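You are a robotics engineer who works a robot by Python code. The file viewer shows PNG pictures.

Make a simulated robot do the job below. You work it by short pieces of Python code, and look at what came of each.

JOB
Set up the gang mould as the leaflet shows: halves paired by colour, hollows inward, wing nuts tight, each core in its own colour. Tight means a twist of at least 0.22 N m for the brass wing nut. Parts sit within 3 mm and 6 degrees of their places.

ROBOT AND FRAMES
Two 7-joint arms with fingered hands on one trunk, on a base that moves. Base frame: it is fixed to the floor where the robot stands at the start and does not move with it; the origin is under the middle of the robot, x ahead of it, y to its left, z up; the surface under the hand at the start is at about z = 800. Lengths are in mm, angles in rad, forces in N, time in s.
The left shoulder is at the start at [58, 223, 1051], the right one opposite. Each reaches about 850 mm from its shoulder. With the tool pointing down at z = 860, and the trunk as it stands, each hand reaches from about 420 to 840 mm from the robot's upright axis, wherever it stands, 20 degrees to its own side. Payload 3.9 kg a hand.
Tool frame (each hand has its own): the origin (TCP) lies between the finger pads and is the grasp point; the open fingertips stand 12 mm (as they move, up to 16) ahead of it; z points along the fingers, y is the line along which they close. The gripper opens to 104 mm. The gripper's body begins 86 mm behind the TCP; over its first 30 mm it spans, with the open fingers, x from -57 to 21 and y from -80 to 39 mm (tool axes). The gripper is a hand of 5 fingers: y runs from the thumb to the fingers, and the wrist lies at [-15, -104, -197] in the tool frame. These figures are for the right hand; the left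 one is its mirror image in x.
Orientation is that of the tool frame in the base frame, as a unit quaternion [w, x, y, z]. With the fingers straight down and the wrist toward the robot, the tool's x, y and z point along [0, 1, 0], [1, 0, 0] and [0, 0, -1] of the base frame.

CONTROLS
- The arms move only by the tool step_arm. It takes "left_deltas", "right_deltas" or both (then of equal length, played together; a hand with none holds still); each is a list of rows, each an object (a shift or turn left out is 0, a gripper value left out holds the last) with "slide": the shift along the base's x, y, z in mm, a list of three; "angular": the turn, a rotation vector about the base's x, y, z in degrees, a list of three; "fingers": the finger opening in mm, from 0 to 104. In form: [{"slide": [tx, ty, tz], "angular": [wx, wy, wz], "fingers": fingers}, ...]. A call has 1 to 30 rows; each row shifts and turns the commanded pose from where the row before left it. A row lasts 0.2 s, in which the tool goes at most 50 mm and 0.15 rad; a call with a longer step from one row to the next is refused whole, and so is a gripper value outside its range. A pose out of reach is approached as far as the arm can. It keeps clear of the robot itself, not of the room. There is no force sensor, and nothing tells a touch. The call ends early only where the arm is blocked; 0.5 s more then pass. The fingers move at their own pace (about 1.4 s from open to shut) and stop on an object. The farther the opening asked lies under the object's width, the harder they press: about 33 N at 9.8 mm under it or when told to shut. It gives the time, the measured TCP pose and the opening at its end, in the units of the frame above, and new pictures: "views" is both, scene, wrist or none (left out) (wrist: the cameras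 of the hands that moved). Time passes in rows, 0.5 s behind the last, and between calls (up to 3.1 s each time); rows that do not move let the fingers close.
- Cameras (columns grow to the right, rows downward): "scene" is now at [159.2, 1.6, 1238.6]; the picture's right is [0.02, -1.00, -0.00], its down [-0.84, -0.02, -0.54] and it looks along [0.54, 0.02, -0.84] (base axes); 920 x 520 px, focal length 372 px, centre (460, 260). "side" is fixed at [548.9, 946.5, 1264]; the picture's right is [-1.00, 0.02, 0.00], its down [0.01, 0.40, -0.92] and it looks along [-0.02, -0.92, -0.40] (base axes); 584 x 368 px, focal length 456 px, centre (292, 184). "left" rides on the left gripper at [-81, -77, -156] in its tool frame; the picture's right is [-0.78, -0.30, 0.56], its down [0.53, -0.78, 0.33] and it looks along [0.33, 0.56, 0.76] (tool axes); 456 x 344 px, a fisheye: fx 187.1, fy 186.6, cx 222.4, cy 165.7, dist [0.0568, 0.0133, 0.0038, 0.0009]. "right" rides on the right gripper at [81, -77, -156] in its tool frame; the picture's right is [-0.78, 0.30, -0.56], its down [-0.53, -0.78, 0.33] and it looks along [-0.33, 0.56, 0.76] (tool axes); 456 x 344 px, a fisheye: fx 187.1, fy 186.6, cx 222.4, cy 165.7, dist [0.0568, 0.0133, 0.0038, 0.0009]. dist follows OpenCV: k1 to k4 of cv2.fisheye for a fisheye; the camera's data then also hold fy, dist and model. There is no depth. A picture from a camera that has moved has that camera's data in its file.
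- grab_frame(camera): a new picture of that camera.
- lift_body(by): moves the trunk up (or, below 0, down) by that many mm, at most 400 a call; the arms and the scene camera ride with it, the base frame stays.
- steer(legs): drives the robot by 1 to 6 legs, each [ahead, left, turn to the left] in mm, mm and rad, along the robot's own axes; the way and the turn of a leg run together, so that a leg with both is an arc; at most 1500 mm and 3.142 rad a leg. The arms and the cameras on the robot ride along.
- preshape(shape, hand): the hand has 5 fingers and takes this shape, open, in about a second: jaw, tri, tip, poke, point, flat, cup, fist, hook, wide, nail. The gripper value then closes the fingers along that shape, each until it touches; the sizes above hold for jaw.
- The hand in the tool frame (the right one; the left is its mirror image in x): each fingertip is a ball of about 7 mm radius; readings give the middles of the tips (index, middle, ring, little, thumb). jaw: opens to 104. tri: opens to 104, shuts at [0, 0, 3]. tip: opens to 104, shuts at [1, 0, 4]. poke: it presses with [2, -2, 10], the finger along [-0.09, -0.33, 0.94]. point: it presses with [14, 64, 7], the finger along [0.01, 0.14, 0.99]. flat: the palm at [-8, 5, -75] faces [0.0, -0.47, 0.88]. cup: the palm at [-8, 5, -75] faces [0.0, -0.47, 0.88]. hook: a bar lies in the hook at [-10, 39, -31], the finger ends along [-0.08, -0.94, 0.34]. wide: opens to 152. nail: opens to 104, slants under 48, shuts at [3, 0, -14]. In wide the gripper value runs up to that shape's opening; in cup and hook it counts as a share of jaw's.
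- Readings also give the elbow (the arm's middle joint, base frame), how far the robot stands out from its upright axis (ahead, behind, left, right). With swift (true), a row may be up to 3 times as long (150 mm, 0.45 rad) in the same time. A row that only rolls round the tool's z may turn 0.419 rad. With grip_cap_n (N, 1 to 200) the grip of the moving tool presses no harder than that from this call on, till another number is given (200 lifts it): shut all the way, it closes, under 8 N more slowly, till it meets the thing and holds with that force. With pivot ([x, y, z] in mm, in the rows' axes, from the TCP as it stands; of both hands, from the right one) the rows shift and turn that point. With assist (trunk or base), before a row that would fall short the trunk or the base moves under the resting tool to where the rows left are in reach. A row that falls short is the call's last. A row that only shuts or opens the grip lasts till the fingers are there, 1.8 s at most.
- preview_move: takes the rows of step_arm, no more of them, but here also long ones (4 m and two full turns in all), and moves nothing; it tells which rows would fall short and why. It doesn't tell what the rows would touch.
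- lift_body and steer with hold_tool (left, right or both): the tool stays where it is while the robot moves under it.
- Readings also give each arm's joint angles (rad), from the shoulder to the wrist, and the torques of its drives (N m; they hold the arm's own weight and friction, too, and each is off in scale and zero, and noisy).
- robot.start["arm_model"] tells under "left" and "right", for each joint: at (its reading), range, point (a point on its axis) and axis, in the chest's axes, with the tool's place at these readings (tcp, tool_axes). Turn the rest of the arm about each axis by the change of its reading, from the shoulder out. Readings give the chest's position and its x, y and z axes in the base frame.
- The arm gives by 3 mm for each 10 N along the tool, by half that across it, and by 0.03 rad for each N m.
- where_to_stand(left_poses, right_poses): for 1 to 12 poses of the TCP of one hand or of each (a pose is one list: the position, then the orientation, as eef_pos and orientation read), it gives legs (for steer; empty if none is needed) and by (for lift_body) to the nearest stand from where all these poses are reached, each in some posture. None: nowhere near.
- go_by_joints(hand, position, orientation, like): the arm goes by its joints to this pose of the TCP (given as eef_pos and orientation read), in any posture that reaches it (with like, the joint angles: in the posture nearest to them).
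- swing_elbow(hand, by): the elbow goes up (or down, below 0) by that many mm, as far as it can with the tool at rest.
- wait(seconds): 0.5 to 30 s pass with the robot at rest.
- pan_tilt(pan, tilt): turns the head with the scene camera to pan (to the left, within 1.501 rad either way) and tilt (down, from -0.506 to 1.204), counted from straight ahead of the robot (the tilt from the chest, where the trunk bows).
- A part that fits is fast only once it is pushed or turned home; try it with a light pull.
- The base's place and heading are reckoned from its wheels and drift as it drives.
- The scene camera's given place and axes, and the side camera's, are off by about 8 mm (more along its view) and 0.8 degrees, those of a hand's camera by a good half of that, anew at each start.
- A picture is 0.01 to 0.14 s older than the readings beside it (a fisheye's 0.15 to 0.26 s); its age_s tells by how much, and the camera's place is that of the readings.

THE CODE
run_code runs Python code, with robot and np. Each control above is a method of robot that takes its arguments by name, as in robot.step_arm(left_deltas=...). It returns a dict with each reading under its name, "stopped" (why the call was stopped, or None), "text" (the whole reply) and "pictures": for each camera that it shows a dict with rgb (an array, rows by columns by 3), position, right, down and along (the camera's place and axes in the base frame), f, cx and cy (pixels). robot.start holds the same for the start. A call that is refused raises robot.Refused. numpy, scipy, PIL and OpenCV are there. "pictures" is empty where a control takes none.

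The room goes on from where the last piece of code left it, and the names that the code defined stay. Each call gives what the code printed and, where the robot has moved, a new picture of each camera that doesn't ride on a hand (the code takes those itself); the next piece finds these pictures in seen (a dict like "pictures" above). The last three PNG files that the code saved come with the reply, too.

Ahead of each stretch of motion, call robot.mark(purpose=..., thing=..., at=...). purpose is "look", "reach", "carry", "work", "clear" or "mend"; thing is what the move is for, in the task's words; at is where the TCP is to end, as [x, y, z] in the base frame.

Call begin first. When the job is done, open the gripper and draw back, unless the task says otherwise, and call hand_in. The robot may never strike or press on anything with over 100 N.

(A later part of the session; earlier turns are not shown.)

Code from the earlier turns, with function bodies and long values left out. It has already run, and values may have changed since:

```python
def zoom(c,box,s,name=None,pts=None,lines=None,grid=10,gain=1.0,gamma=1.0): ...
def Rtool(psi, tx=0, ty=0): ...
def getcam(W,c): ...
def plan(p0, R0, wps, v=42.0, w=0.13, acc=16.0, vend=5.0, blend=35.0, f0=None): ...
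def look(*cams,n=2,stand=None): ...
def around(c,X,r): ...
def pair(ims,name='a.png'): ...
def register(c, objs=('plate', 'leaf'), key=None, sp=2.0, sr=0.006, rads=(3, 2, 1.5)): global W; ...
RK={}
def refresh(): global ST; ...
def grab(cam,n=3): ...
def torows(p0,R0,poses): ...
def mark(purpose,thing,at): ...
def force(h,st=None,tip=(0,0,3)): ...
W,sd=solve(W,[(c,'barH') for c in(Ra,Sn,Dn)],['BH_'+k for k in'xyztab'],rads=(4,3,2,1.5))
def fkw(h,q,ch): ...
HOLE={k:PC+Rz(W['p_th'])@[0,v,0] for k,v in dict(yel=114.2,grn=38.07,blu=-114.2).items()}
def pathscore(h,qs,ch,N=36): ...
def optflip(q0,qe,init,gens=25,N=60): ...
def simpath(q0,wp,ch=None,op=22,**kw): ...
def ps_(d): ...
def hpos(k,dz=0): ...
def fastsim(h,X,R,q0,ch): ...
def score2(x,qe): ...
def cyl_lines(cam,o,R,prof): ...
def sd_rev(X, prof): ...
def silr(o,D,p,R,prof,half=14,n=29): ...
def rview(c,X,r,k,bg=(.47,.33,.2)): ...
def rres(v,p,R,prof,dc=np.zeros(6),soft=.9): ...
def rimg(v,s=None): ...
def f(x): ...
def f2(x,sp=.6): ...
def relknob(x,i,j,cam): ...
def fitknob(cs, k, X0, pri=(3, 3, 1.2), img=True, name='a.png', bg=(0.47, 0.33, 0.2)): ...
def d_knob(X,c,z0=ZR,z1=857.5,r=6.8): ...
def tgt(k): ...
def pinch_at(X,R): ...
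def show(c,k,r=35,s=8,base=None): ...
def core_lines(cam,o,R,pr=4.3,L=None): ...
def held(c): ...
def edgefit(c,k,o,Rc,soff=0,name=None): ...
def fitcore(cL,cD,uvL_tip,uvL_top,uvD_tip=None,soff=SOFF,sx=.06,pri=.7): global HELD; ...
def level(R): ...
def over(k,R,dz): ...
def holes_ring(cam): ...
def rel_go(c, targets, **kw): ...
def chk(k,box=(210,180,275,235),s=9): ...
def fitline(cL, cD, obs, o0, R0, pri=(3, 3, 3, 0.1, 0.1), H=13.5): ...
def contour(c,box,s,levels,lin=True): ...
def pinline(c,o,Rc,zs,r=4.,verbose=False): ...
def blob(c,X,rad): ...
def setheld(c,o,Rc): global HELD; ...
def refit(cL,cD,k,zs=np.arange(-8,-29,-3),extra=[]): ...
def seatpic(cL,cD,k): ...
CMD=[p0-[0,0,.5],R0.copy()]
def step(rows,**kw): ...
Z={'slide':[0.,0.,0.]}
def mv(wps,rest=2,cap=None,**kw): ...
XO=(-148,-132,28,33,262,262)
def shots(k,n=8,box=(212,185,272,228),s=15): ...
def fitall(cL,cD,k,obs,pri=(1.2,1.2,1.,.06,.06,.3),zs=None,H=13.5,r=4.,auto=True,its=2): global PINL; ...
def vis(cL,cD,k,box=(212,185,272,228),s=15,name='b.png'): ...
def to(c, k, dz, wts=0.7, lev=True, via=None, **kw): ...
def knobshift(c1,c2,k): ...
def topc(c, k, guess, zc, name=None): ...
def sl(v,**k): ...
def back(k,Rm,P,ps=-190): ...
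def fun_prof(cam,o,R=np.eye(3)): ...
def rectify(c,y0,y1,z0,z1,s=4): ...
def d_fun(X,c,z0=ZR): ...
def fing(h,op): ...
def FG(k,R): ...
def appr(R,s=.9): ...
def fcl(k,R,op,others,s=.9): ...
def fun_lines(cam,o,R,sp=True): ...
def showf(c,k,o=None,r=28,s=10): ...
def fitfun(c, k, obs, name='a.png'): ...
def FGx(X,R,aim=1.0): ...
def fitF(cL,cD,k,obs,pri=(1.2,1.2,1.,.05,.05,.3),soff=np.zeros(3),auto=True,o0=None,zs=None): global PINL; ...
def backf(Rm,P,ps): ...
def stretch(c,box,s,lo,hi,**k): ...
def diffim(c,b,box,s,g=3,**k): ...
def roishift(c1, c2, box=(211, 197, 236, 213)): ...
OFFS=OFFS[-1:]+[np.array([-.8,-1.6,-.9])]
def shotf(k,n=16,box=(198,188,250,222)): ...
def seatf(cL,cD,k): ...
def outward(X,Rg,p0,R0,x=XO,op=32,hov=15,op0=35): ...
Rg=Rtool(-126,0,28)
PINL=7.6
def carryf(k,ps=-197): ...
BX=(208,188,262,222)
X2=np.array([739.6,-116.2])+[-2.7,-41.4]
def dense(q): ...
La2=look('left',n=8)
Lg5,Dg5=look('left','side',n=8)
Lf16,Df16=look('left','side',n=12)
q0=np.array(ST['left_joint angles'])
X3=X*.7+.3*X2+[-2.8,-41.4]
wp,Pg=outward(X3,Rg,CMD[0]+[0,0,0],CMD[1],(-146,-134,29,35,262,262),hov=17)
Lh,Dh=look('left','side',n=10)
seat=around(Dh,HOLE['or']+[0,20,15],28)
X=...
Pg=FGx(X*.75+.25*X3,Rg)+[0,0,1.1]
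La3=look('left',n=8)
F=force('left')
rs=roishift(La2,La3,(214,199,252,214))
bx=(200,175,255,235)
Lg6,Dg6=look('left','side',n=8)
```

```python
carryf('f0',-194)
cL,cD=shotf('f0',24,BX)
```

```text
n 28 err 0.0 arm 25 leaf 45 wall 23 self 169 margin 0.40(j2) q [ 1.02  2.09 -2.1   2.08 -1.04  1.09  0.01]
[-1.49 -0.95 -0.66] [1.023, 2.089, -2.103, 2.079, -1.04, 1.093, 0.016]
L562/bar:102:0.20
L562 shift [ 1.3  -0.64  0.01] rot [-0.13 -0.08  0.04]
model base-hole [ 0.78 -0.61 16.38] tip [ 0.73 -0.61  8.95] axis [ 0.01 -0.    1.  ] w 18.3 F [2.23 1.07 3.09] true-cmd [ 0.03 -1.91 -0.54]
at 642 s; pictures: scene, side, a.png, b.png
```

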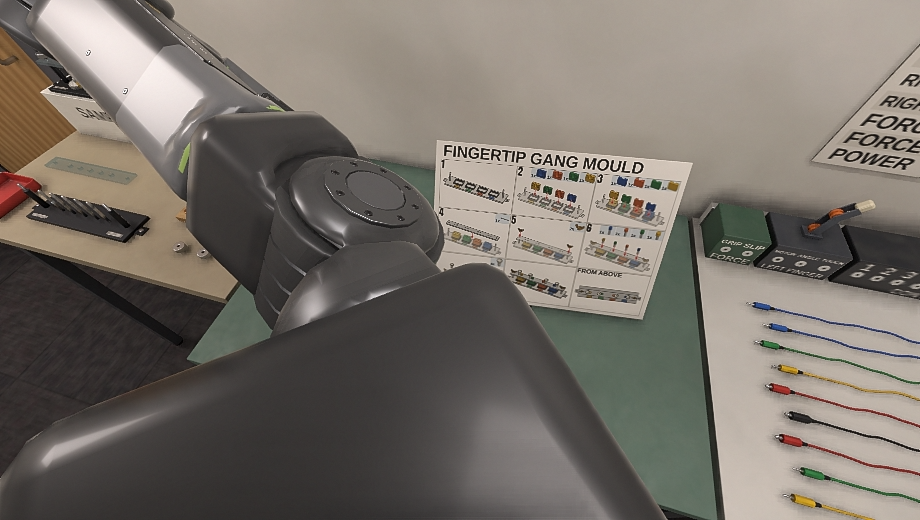

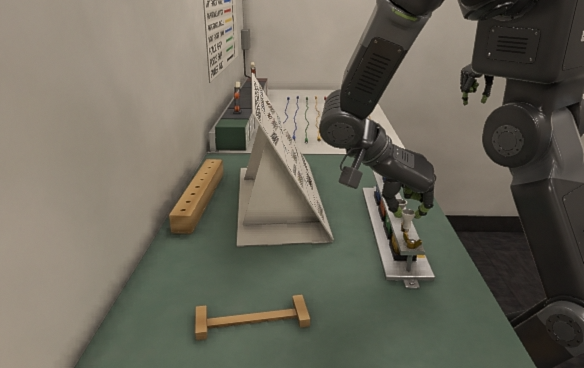

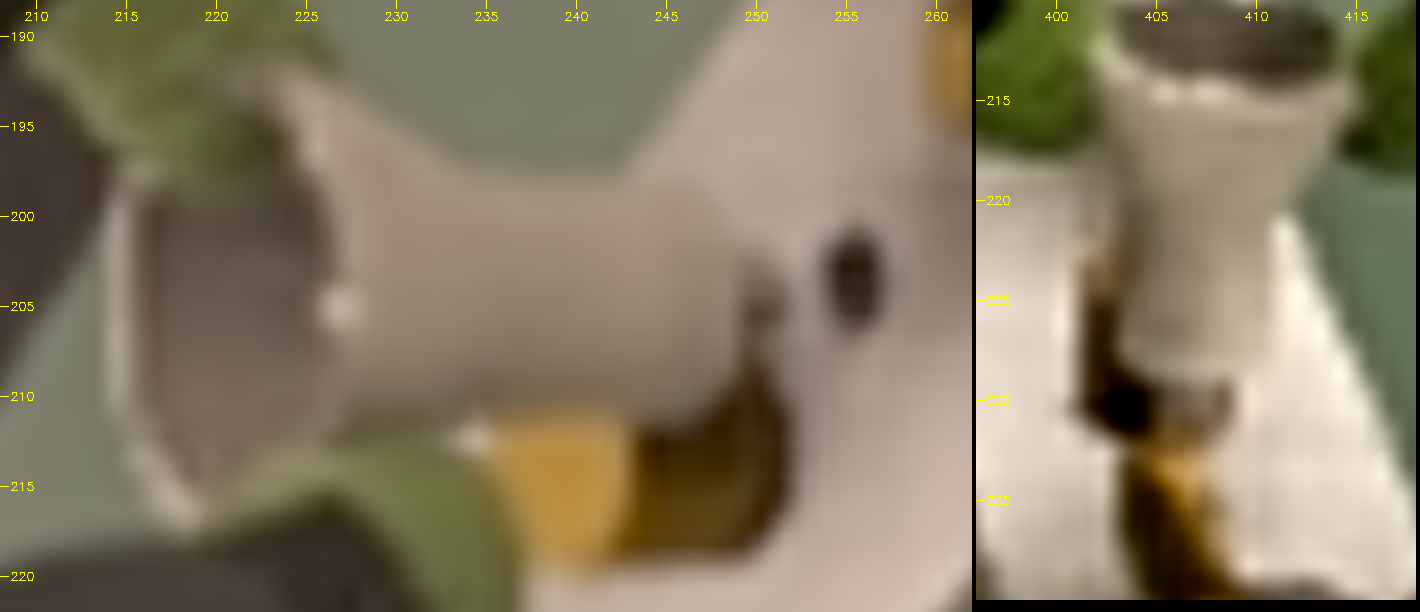

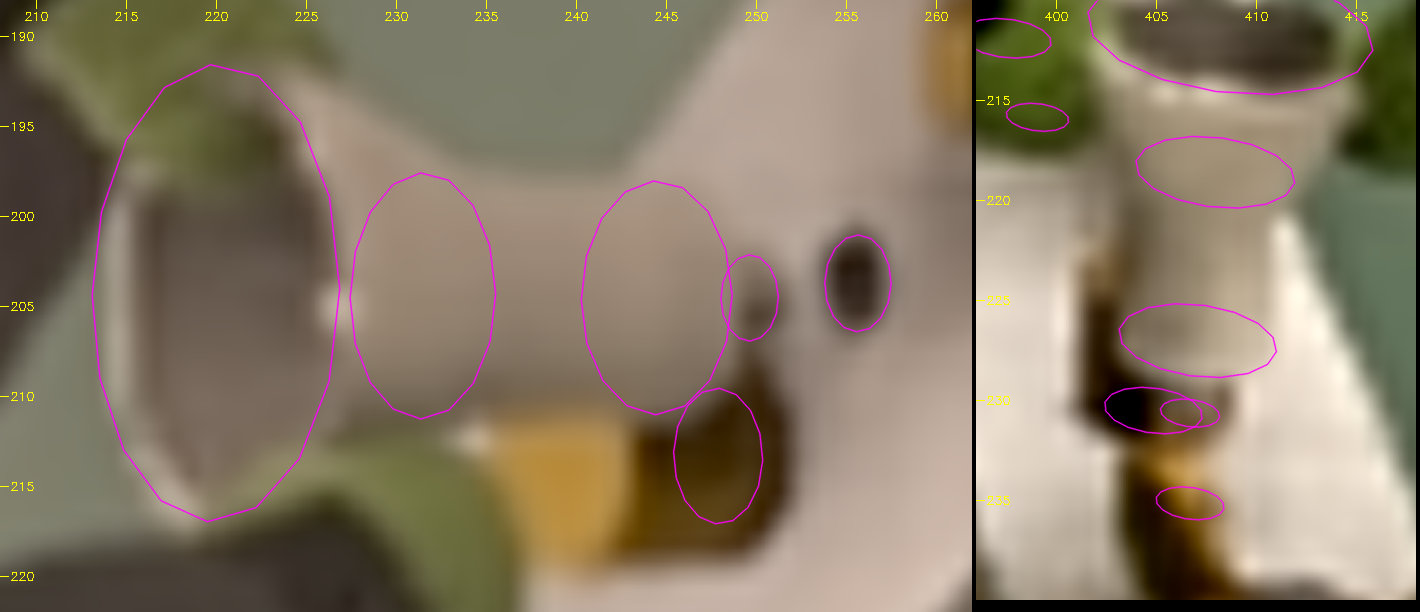

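```python
o,R=fitF(cL,cD,'f0',[('L','rim',(220.2,204.5),.4),('L','line',(236,204.4),.25),('L','line',(243,204.6),.25),('L','line',(250,204.6),.25),('L','end0',(249.0,204.7),.4),('L','end',(251.6,204.7),.3),('D','line',(406.95,225),.35),('D','line',(407.35,221.5),.35),('D','line',(406.6,230.5),.4),('D','rim',(408.4,211.7),.5)],pri=(1.2,1.2,1.2,.04,.04,.3),auto=False)
pair([zoom(cL,BX,18,gamma=.75,grid=5,lines=fun_lines(getcam(W,cL),o,R)+holes_ring(getcam(W,cL))),stretch(cD,(396,204,420,238),18,30,200,lines=fun_lines(getcam(W,cD),o,R)+holes_ring(getcam(W,cD)))],'b.png')
```

```text
n 10  res [-0.2 -0.3  0.6 -0.1 -0.1  0.2  0.  -0.5 -0.3  0.1  0.1  0. ] dx [ 0.65  0.48 -0.1 ] [0.03 0.19] sd [0.47 0.55 0.51] [0.95 0.86] L 7.4
base [ 1.35 -0.12 16.28] axis [ 0.01 -0.    1.  ] tip [ 1.28 -0.12  8.86]
at 642 s; pictures: b.png
```

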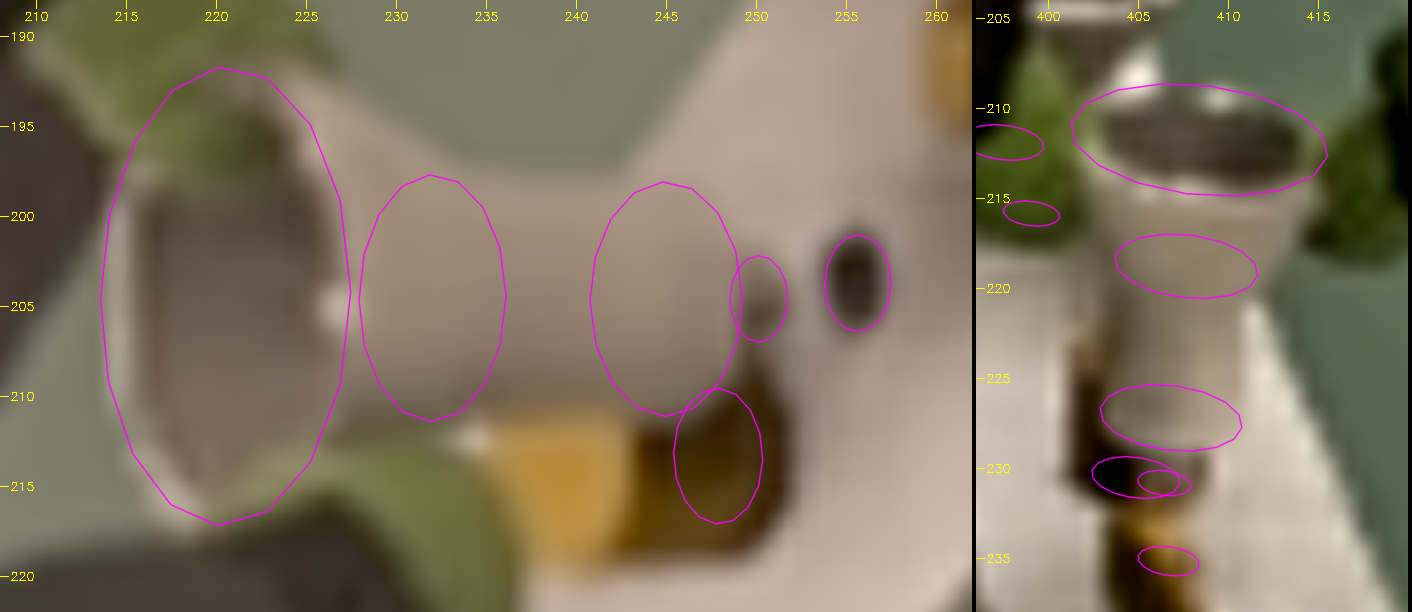

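```python
mark('work','funnel',over('f0',CMD[1],0)); OFFS.append(np.array([-.3,-2.0,-.9])); c_prev=cL
to(cL,'f0',PINL+1.0,wts=.5,v=6,w=.04,acc=6,vend=2.5,rest=2)
cL,cD=shotf('f0',24,BX);print(roishift(c_prev,cL))
```

```text
move [-1.42  0.18 -7.7 ] [-0.04 -0.55  0.  ]
at [325.   223.1  893.72] read-cmd [ 0.18 -1.58 -0.83] [ 0.31  0.38 -0.22] w 18.3 F [2.3 0.9 2.7] q [1.026, 2.07, -2.129, 2.075, -1.049, 1.058, 0.014] t 642.7
L564/bar:96:0.21
L564 shift [ 0.11 -0.11  0.69] rot [-0.11  0.02  0.  ]
model base-hole [0.38 0.14 9.26] tip [0.38 0.17 1.84] axis [ 0. -0.  1.] w 18.3 F [2.32 0.93 2.65] true-cmd [ 0.26 -1.9   0.11]
[-0.1  -0.17]
at 643 s; pictures: scene, side, a.png, b.png
```

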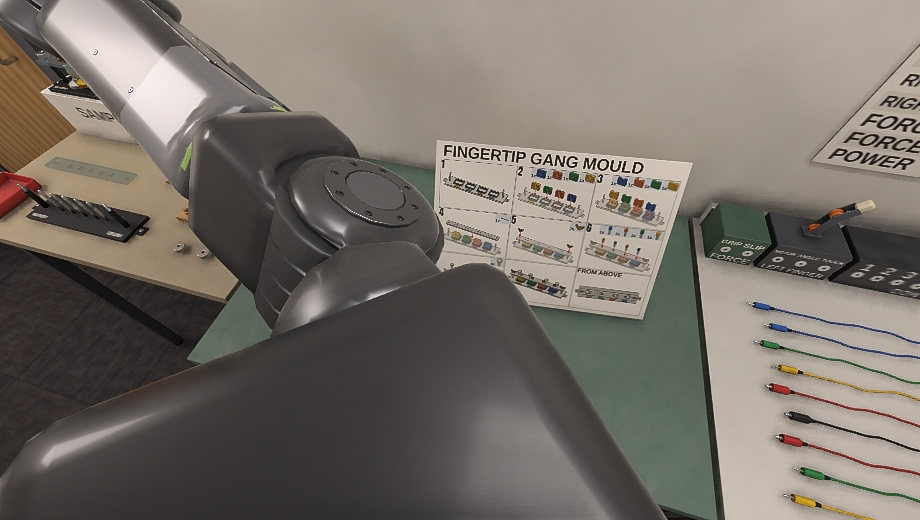

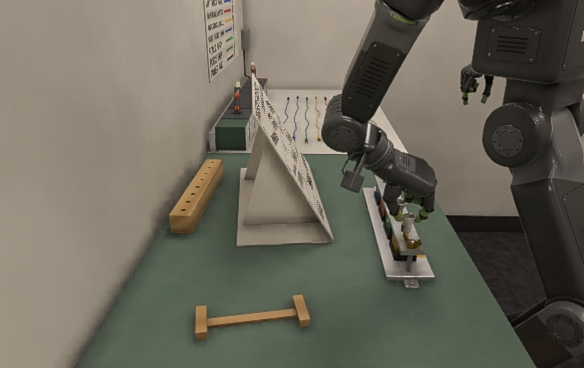

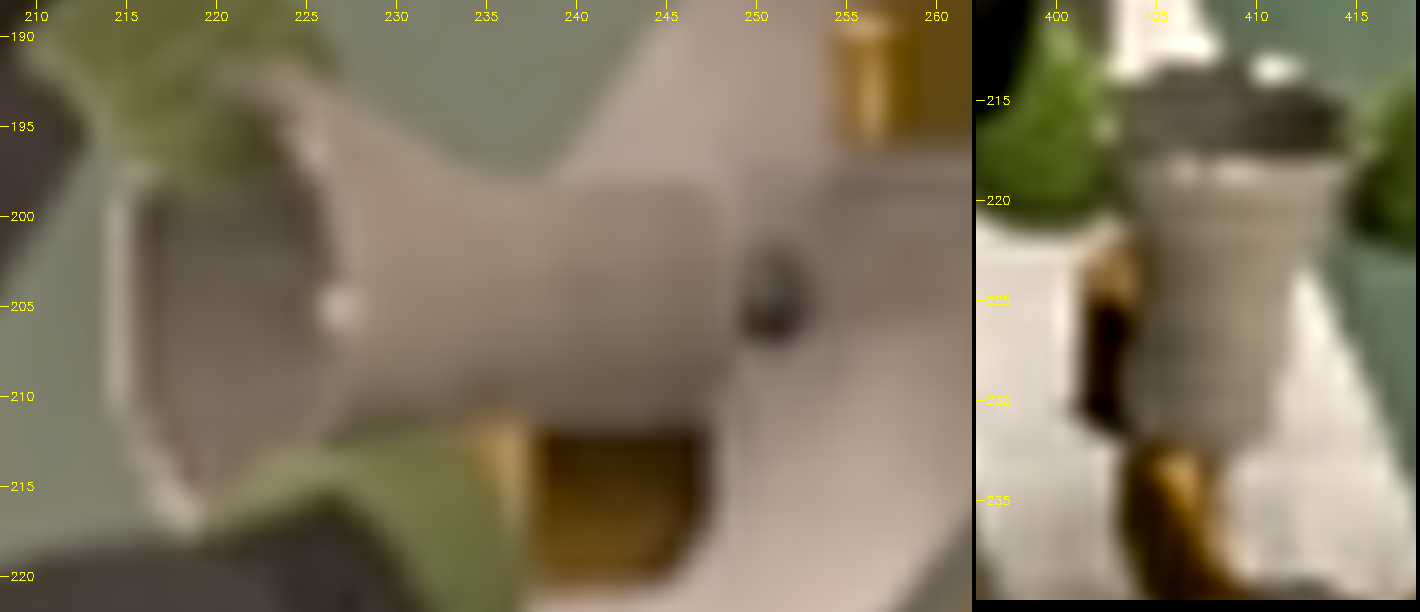

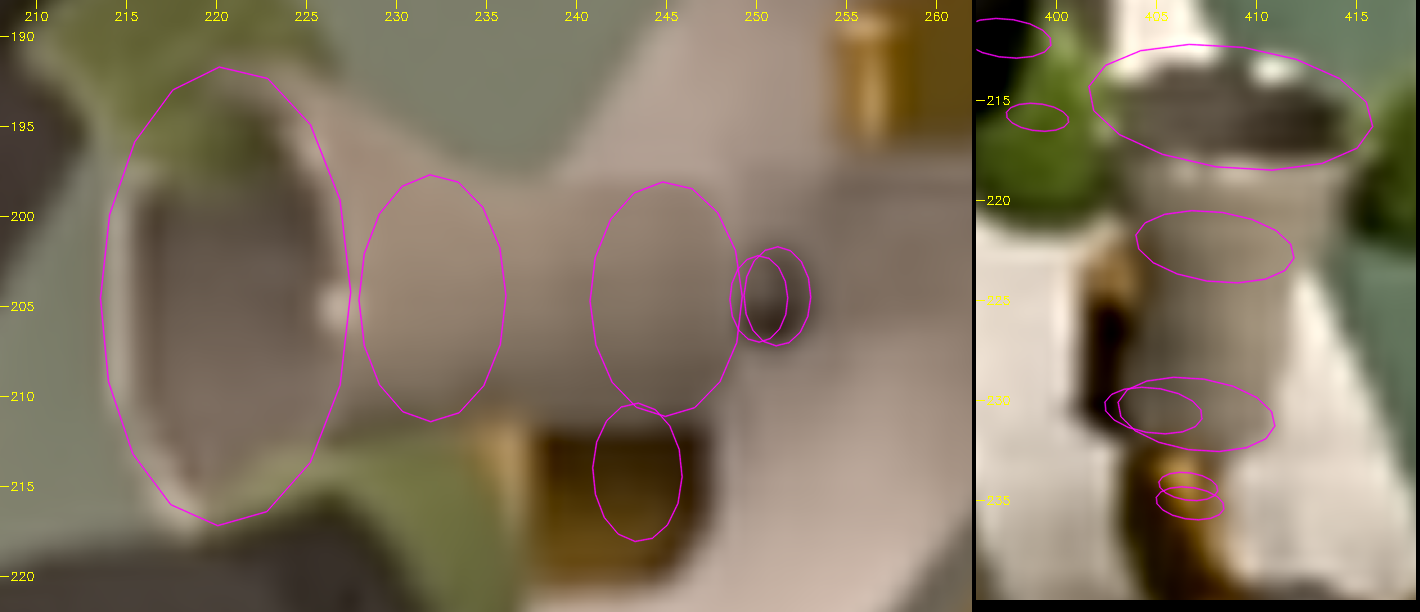

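```python
c_prev=cL
step([sl((-.1,-.05,-1.6)),sl((0,0,-2.3)),sl((0,0,-2.3)),Z,Z])
cL,cD=shotf('f0',16,BX);print(roishift(c_prev,cL))
```

```text
L566/bar:80:0.22
L566 shift [ 0.35 -0.42  0.46] rot [-0.12 -0.01 -0.01]
model base-hole [ 0.09 -0.15  3.01] tip [ 0.08 -0.12 -4.41] axis [ 0. -0.  1.] w 18.3 F [2.14 0.73 2.72] true-cmd [ 0.09 -2.13  0.06]
[-0.01 -0.55]
at 644 s; pictures: scene, side, a.png, b.png
```

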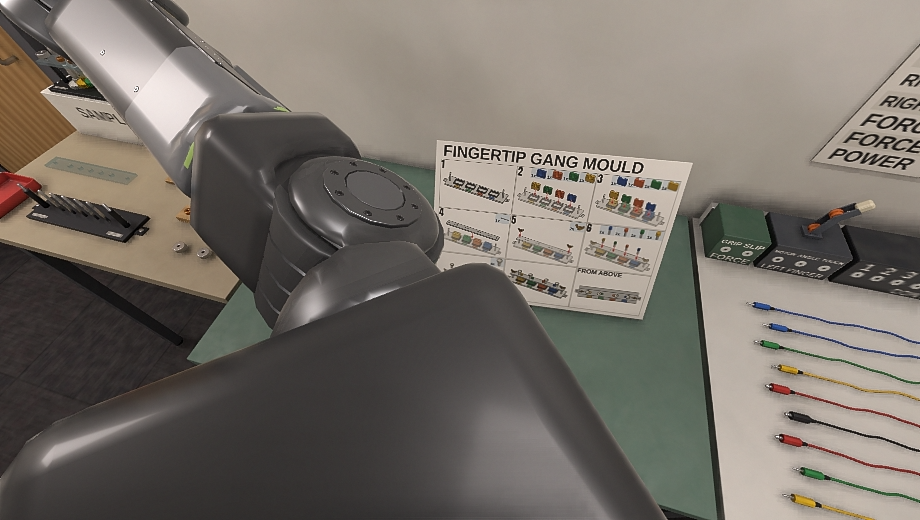

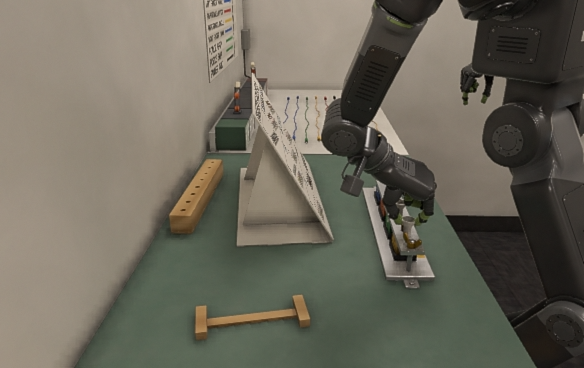

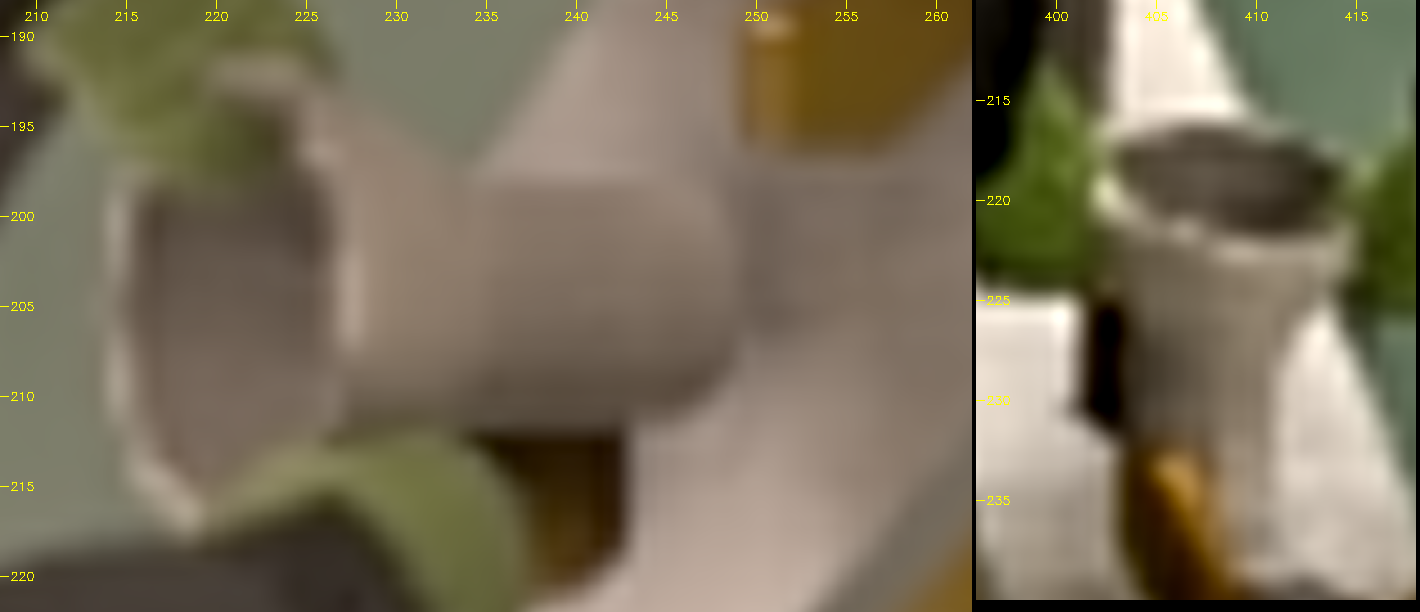

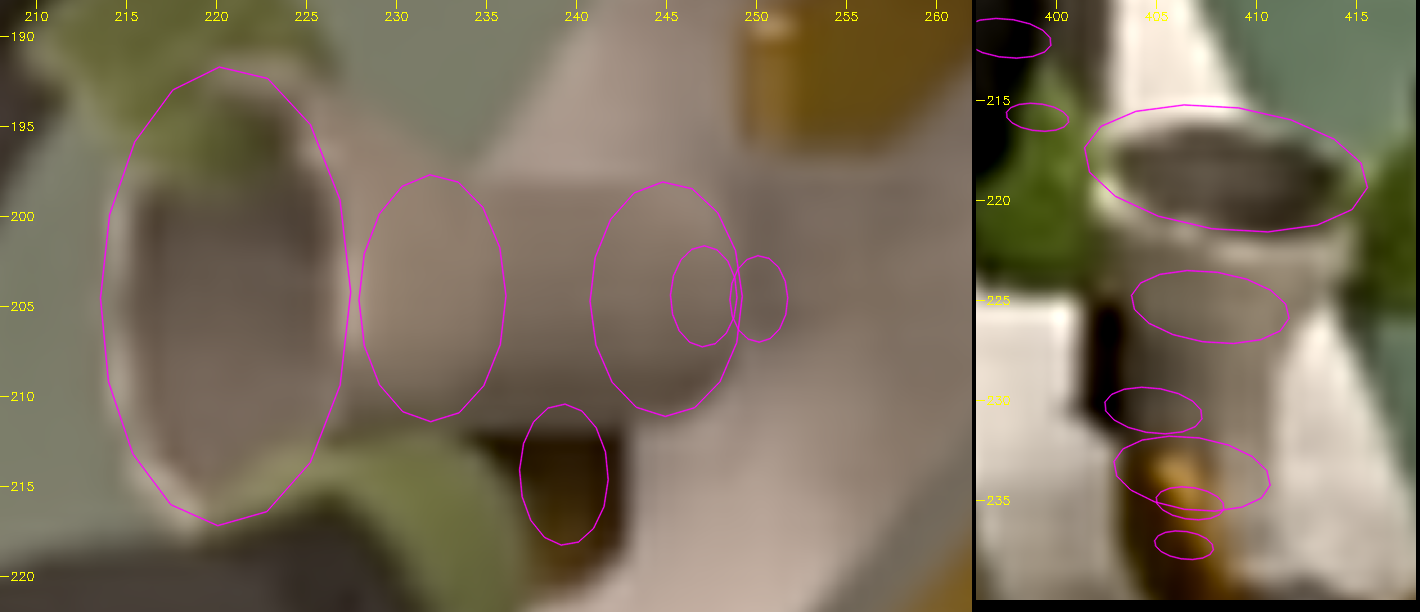

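```python
mark('clear','funnel',CMD[0]+[175,37,60])
step([{'fingers':35.},Z])
cL,cD=look('left','side',n=16);register(cL,objs=('bar',),sp=1.5,sr=.004);seatf(cL,cD,'f0');print(ST['left_width'],force('left'))
```

```text
L568/bar:78:0.19
L568 shift [ 0.49 -0.37  0.25] rot [-0.14 -0.02 -0.02]
34.7 [2.25 0.7  2.61]
at 646 s; pictures: scene, side, a.png, b.png
```

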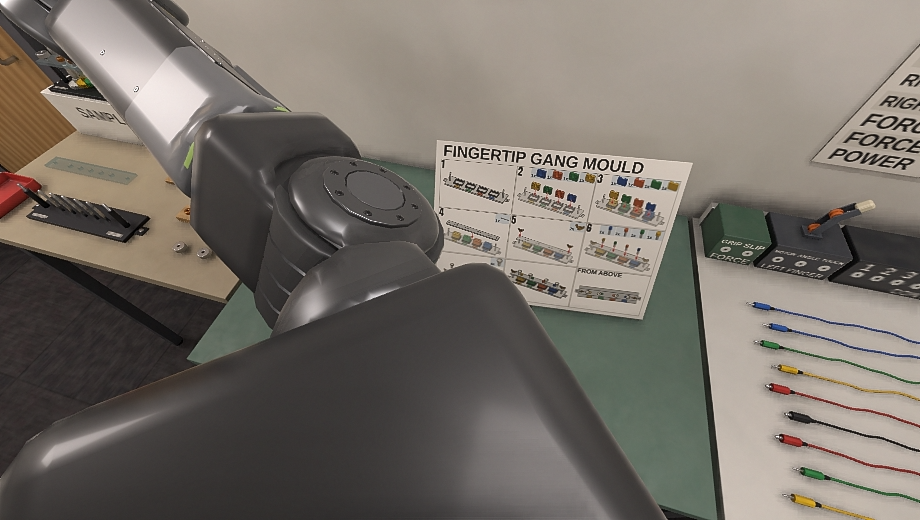

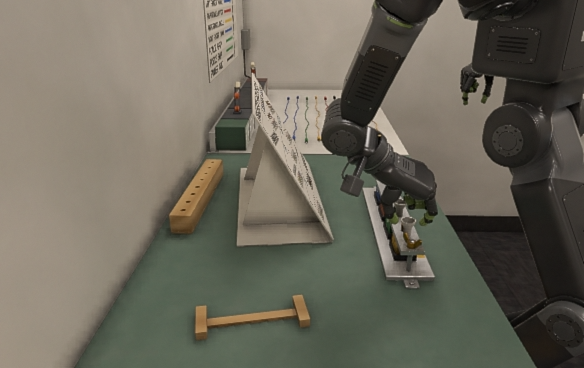

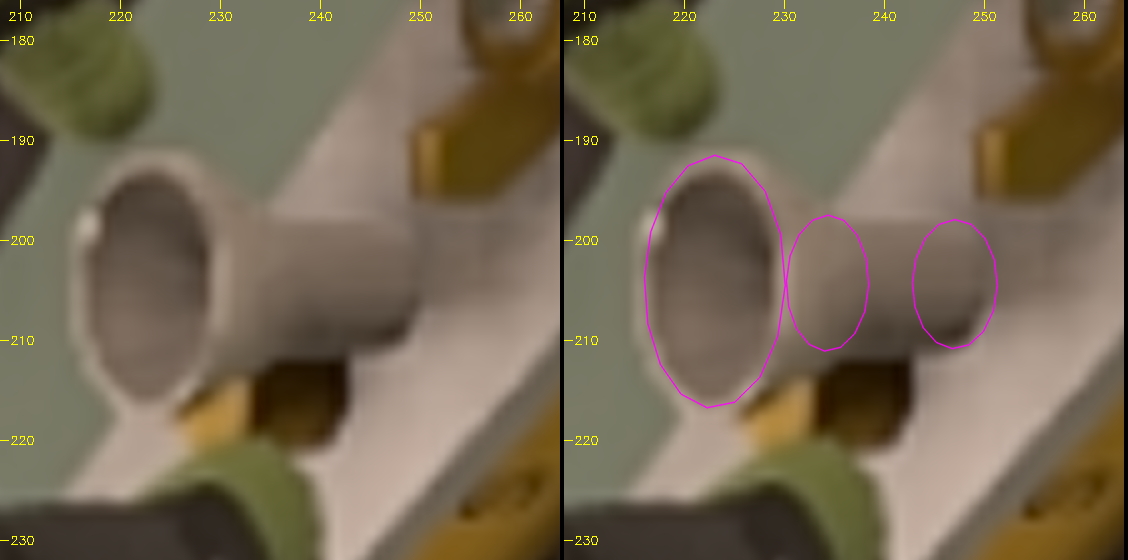

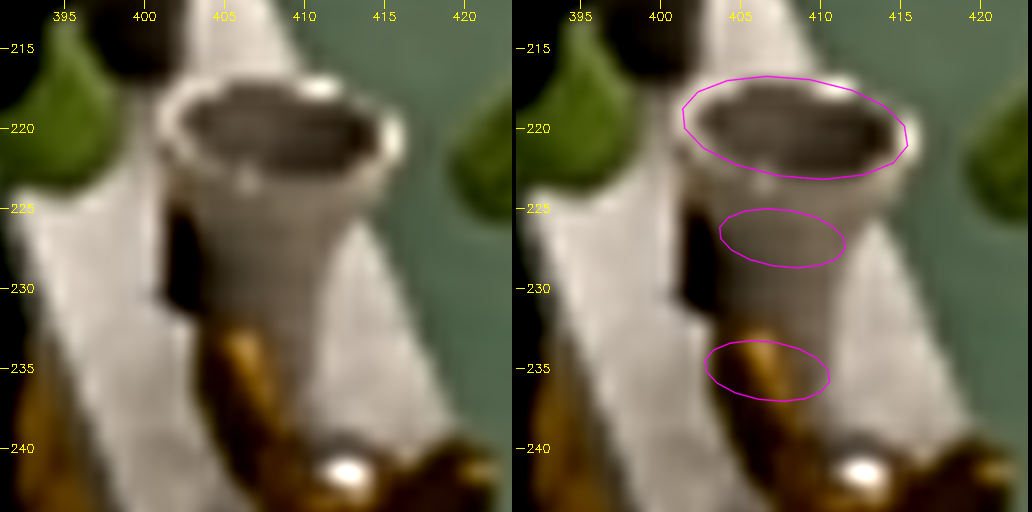

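```python
p0=CMD[0].copy();R0=CMD[1].copy();d=-R0[:,2]*.6+[0,0,.4];d/=np.linalg.norm(d)
print(p0,R0,d)
for end,Rr in [((360,250,1010),R0),((380,260,1020),Rtool(-190,0,20)),((330,300,1020),R0),((300,330,1020),Rtool(-194,0,20)),((250,350,1000),Rtool(-194,0,20))]:
    wp=[(p0+34*d,R0),(np.array(end,float),Rr)]
    try:
        s=simpath(np.array(ST['left_joint angles']),wp,op=35);print(end,ps_(s))
    except Exception as e: print(end,e)
```

```text
[324.73 224.63 888.35] [[-0.21 -0.97 -0.13]
 [-0.89  0.24 -0.38]
 [ 0.4   0.04 -0.92]] [0.08 0.23 0.97]
(360, 250, 1010) n 6 err 0.0 arm 155 leaf 123 wall 289 self 161 margin 0.21(j2) q [ 0.94  2.36 -1.75  2.1  -0.93  1.44 -0.04]
(380, 260, 1020) n 7 err 0.0 arm 154 leaf 123 wall 281 self 158 margin 0.18(j2) q [ 0.93  2.38 -1.7   2.07 -0.92  1.45  0.01]
(330, 300, 1020) n 7 err 0.0 arm 154 leaf 123 wall 321 self 146 margin 0.08(j2) q [ 0.91  2.48 -1.83  2.08 -0.96  1.45 -0.22]
(300, 330, 1020) n 7 err 0.0 arm 155 leaf 124 wall 321 self 136 margin 0.00(j2) q [ 0.78  2.57 -1.92  2.13 -0.99  1.29 -0.34]
(250, 350, 1000) n 8 err 0.0 arm 155 leaf 123 wall 321 self 135 margin 0.00(j2) q [ 0.71  2.57 -2.11  2.16 -1.03  1.1  -0.46]
at 646 s; pictures: none, as the robot has not moved
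```

```python
wp=[(p0+34*d,R0,35.),(p0+60*d+[8,0,0],R0,35.),(np.array([395,255,1005.]),Rtool(-190,0,22),80.)]
s=simpath(np.array(ST['left_joint angles']),wp,op=80,v=35,acc=12,blend=15);print(ps_(s))
for r in torows(p0,R0,plan(p0,R0,wp,v=35,acc=12,blend=15)):print({k:np.round(v,1) for k,v in r.items()})
```

```text
n 7 err 0.0 arm 153 leaf 117 wall 265 self 166 margin 0.25(j2) q [ 0.96  2.32 -1.73  2.   -0.9   1.44 -0.02]
{'slide': array([ 1. ,  3. , 12.6]), 'angular': array([0., 0., 0.]), 'fingers': np.float64(35.0)}
{'slide': array([ 3.5,  5.7, 23.8]), 'angular': array([0., 0., 0.]), 'fingers': np.float64(35.0)}
{'slide': array([14.9,  7.1, 28.5]), 'angular': array([ 0.1, -0.3,  0.5]), 'fingers': np.float64(40.2)}
{'slide': array([19.7,  5.7, 20.1]), 'angular': array([ 0.3, -0.8,  1.3]), 'fingers': np.float64(55.7)}
{'slide': array([15.1,  4.3, 15.3]), 'angular': array([ 0.3, -0.6,  1. ]), 'fingers': np.float64(67.5)}
{'slide': array([10.4,  3. , 10.5]), 'angular': array([ 0.2, -0.4,  0.7]), 'fingers': np.float64(75.6)}
{'slide': array([5.7, 1.6, 5.7]), 'angular': array([ 0.1, -0.2,  0.4]), 'fingers': np.float64(80.0)}
at 646 s; pictures: none, as the robot has not moved
```

```python
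mark('clear','funnel',wp[-1][0])
mv(wp,v=35,acc=12,blend=15,rest=2)
cL,cD=look('left','side',n=24);register(cL,objs=('bar',),sp=2.5,sr=.006)
from PIL import Image
Image.fromarray(np.clip(cL['flt'],0,255).astype(np.uint8)).resize((1368,1032),Image.BICUBIC).save('a.png')
pair([stretch(cD,(355,165,445,295),8,10,210)],'b.png')
```

```text
at [ 394.27  253.95 1005.3 ] read-cmd [-0.73 -1.05  0.3 ] [ 0.29  0.62 -0.27] w 80.0 F [ 0.3  0.5 -0.7] q [0.963, 2.307, -1.726, 2.0, -0.901, 1.452, -0.007] t 647.4
L570/bar:92:0.18
L570 shift [ 0.38  0.47 -1.2 ] rot [ 0.05 -0.11 -0.14]
at 647 s; pictures: scene, side, a.png, b.png
```

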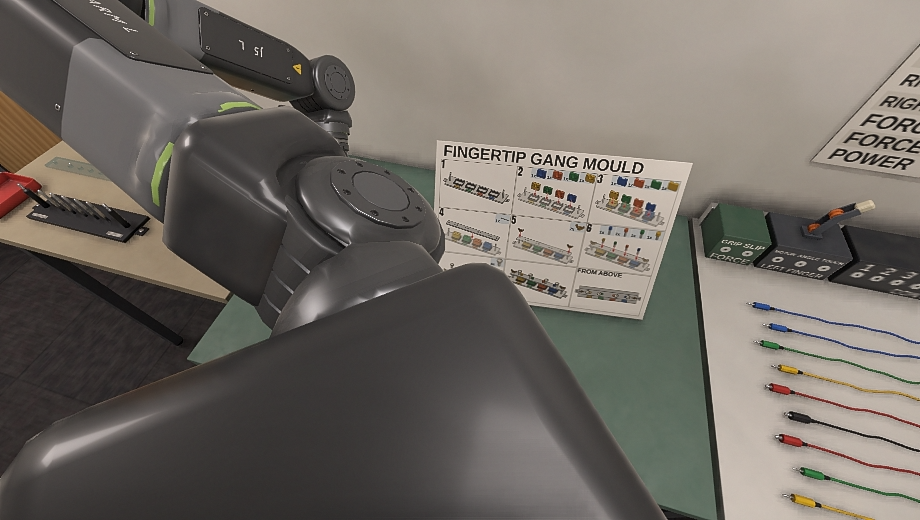

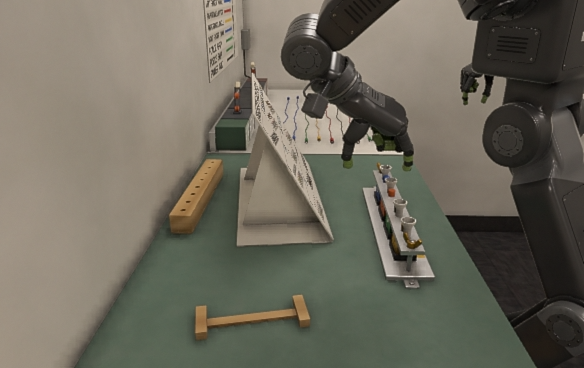

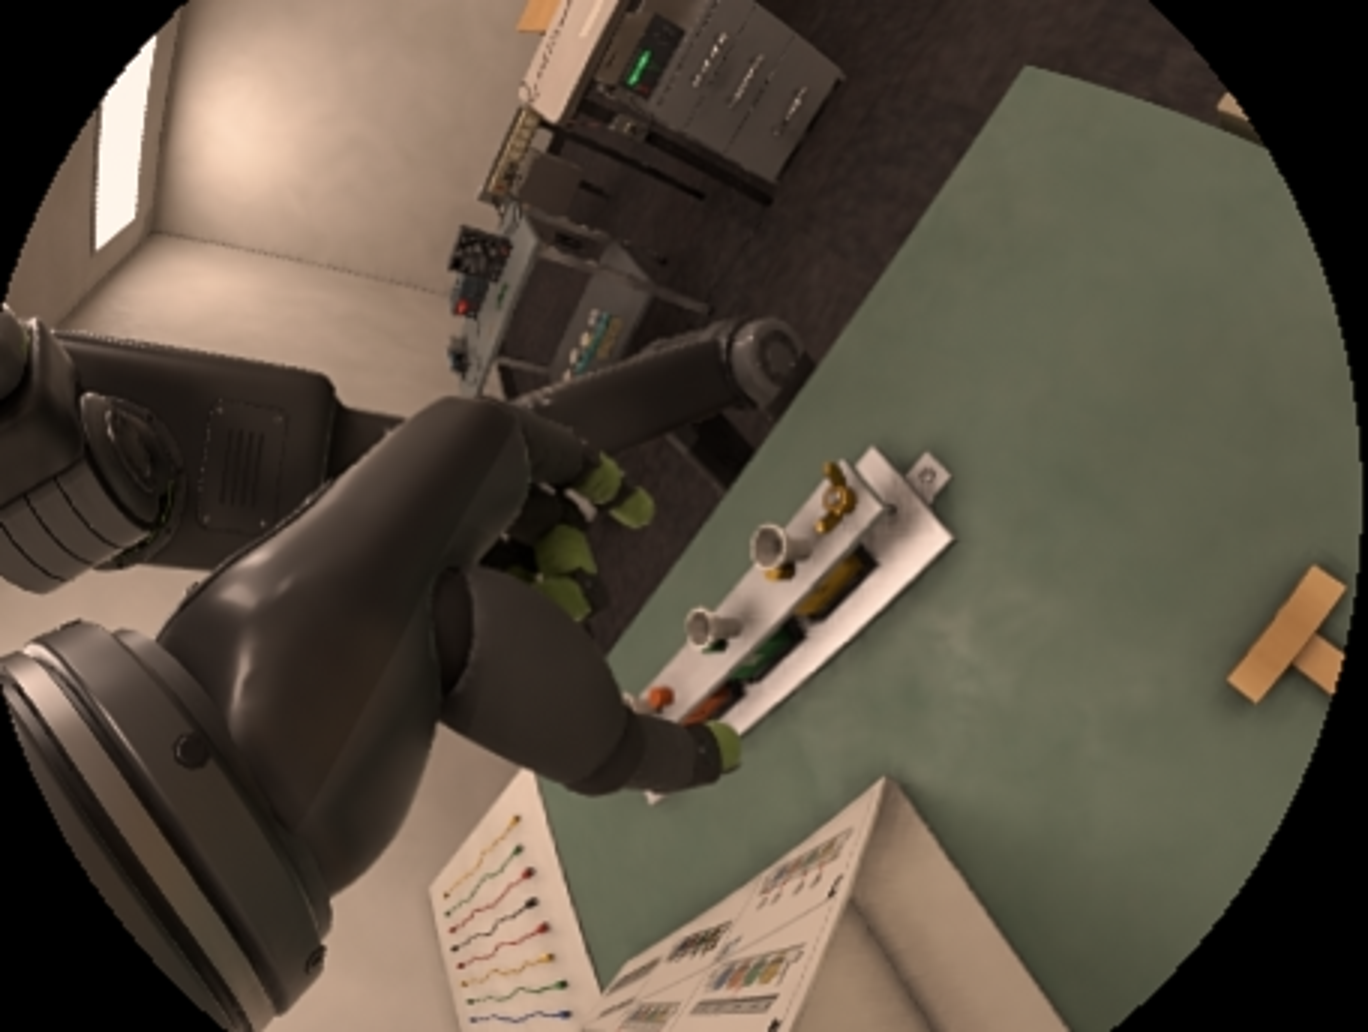

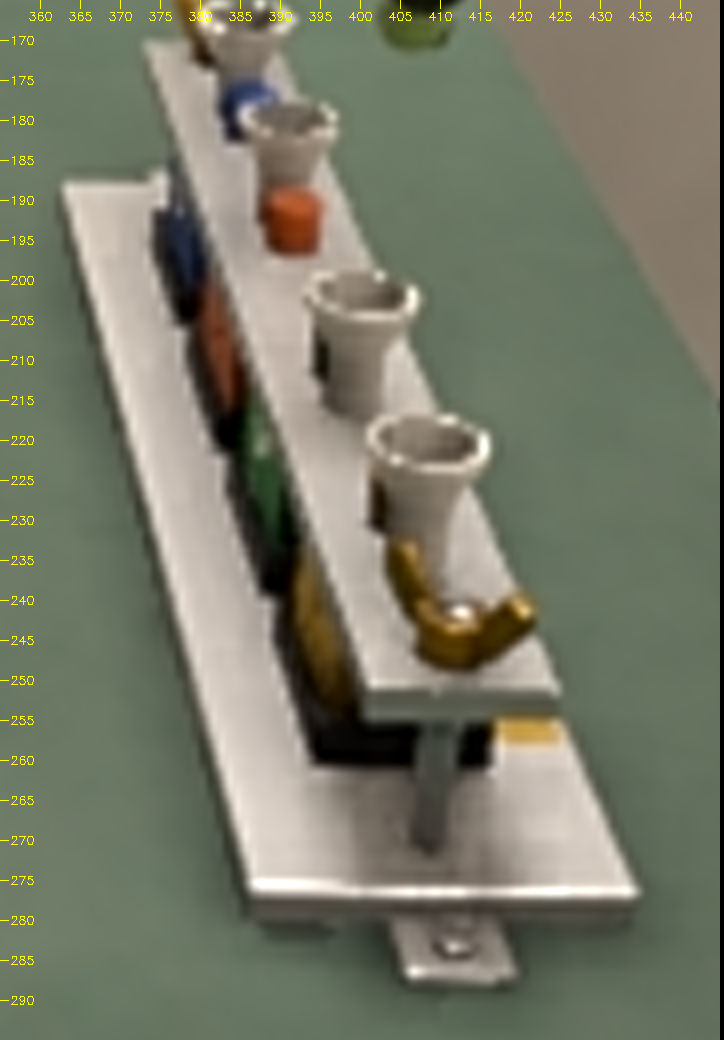

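```python
cS=grab('scene',16);cR=grab('right',12)
def allines(c):
    L=[]
    for k in ['f0','f1','f2','f3']:L+=fun_lines(getcam(W,c),HOLE[k],np.eye(3),False)
    return L+holes_ring(getcam(W,c))
pair([stretch(cD,(365,155,435,260),10,10,210),stretch(cD,(365,155,435,260),10,10,210,lines=allines(cD))],'a.png')
pair([zoom(cL,(200,140,325,275),6,gamma=.8),zoom(cL,(200,140,325,275),6,gamma=.8,lines=allines(cL))],'b.png')
im=Image.fromarray(np.clip(cS['flt'],0,255).astype(np.uint8)).crop((430,135,700,325)).resize((1350,950),Image.BICUBIC)
im.save('c.png')
print(ST.get('right_width'),ST.get('left_width'))
```

```text
49.6 80.0
at 647 s; pictures: a.png, b.png, c.png
```

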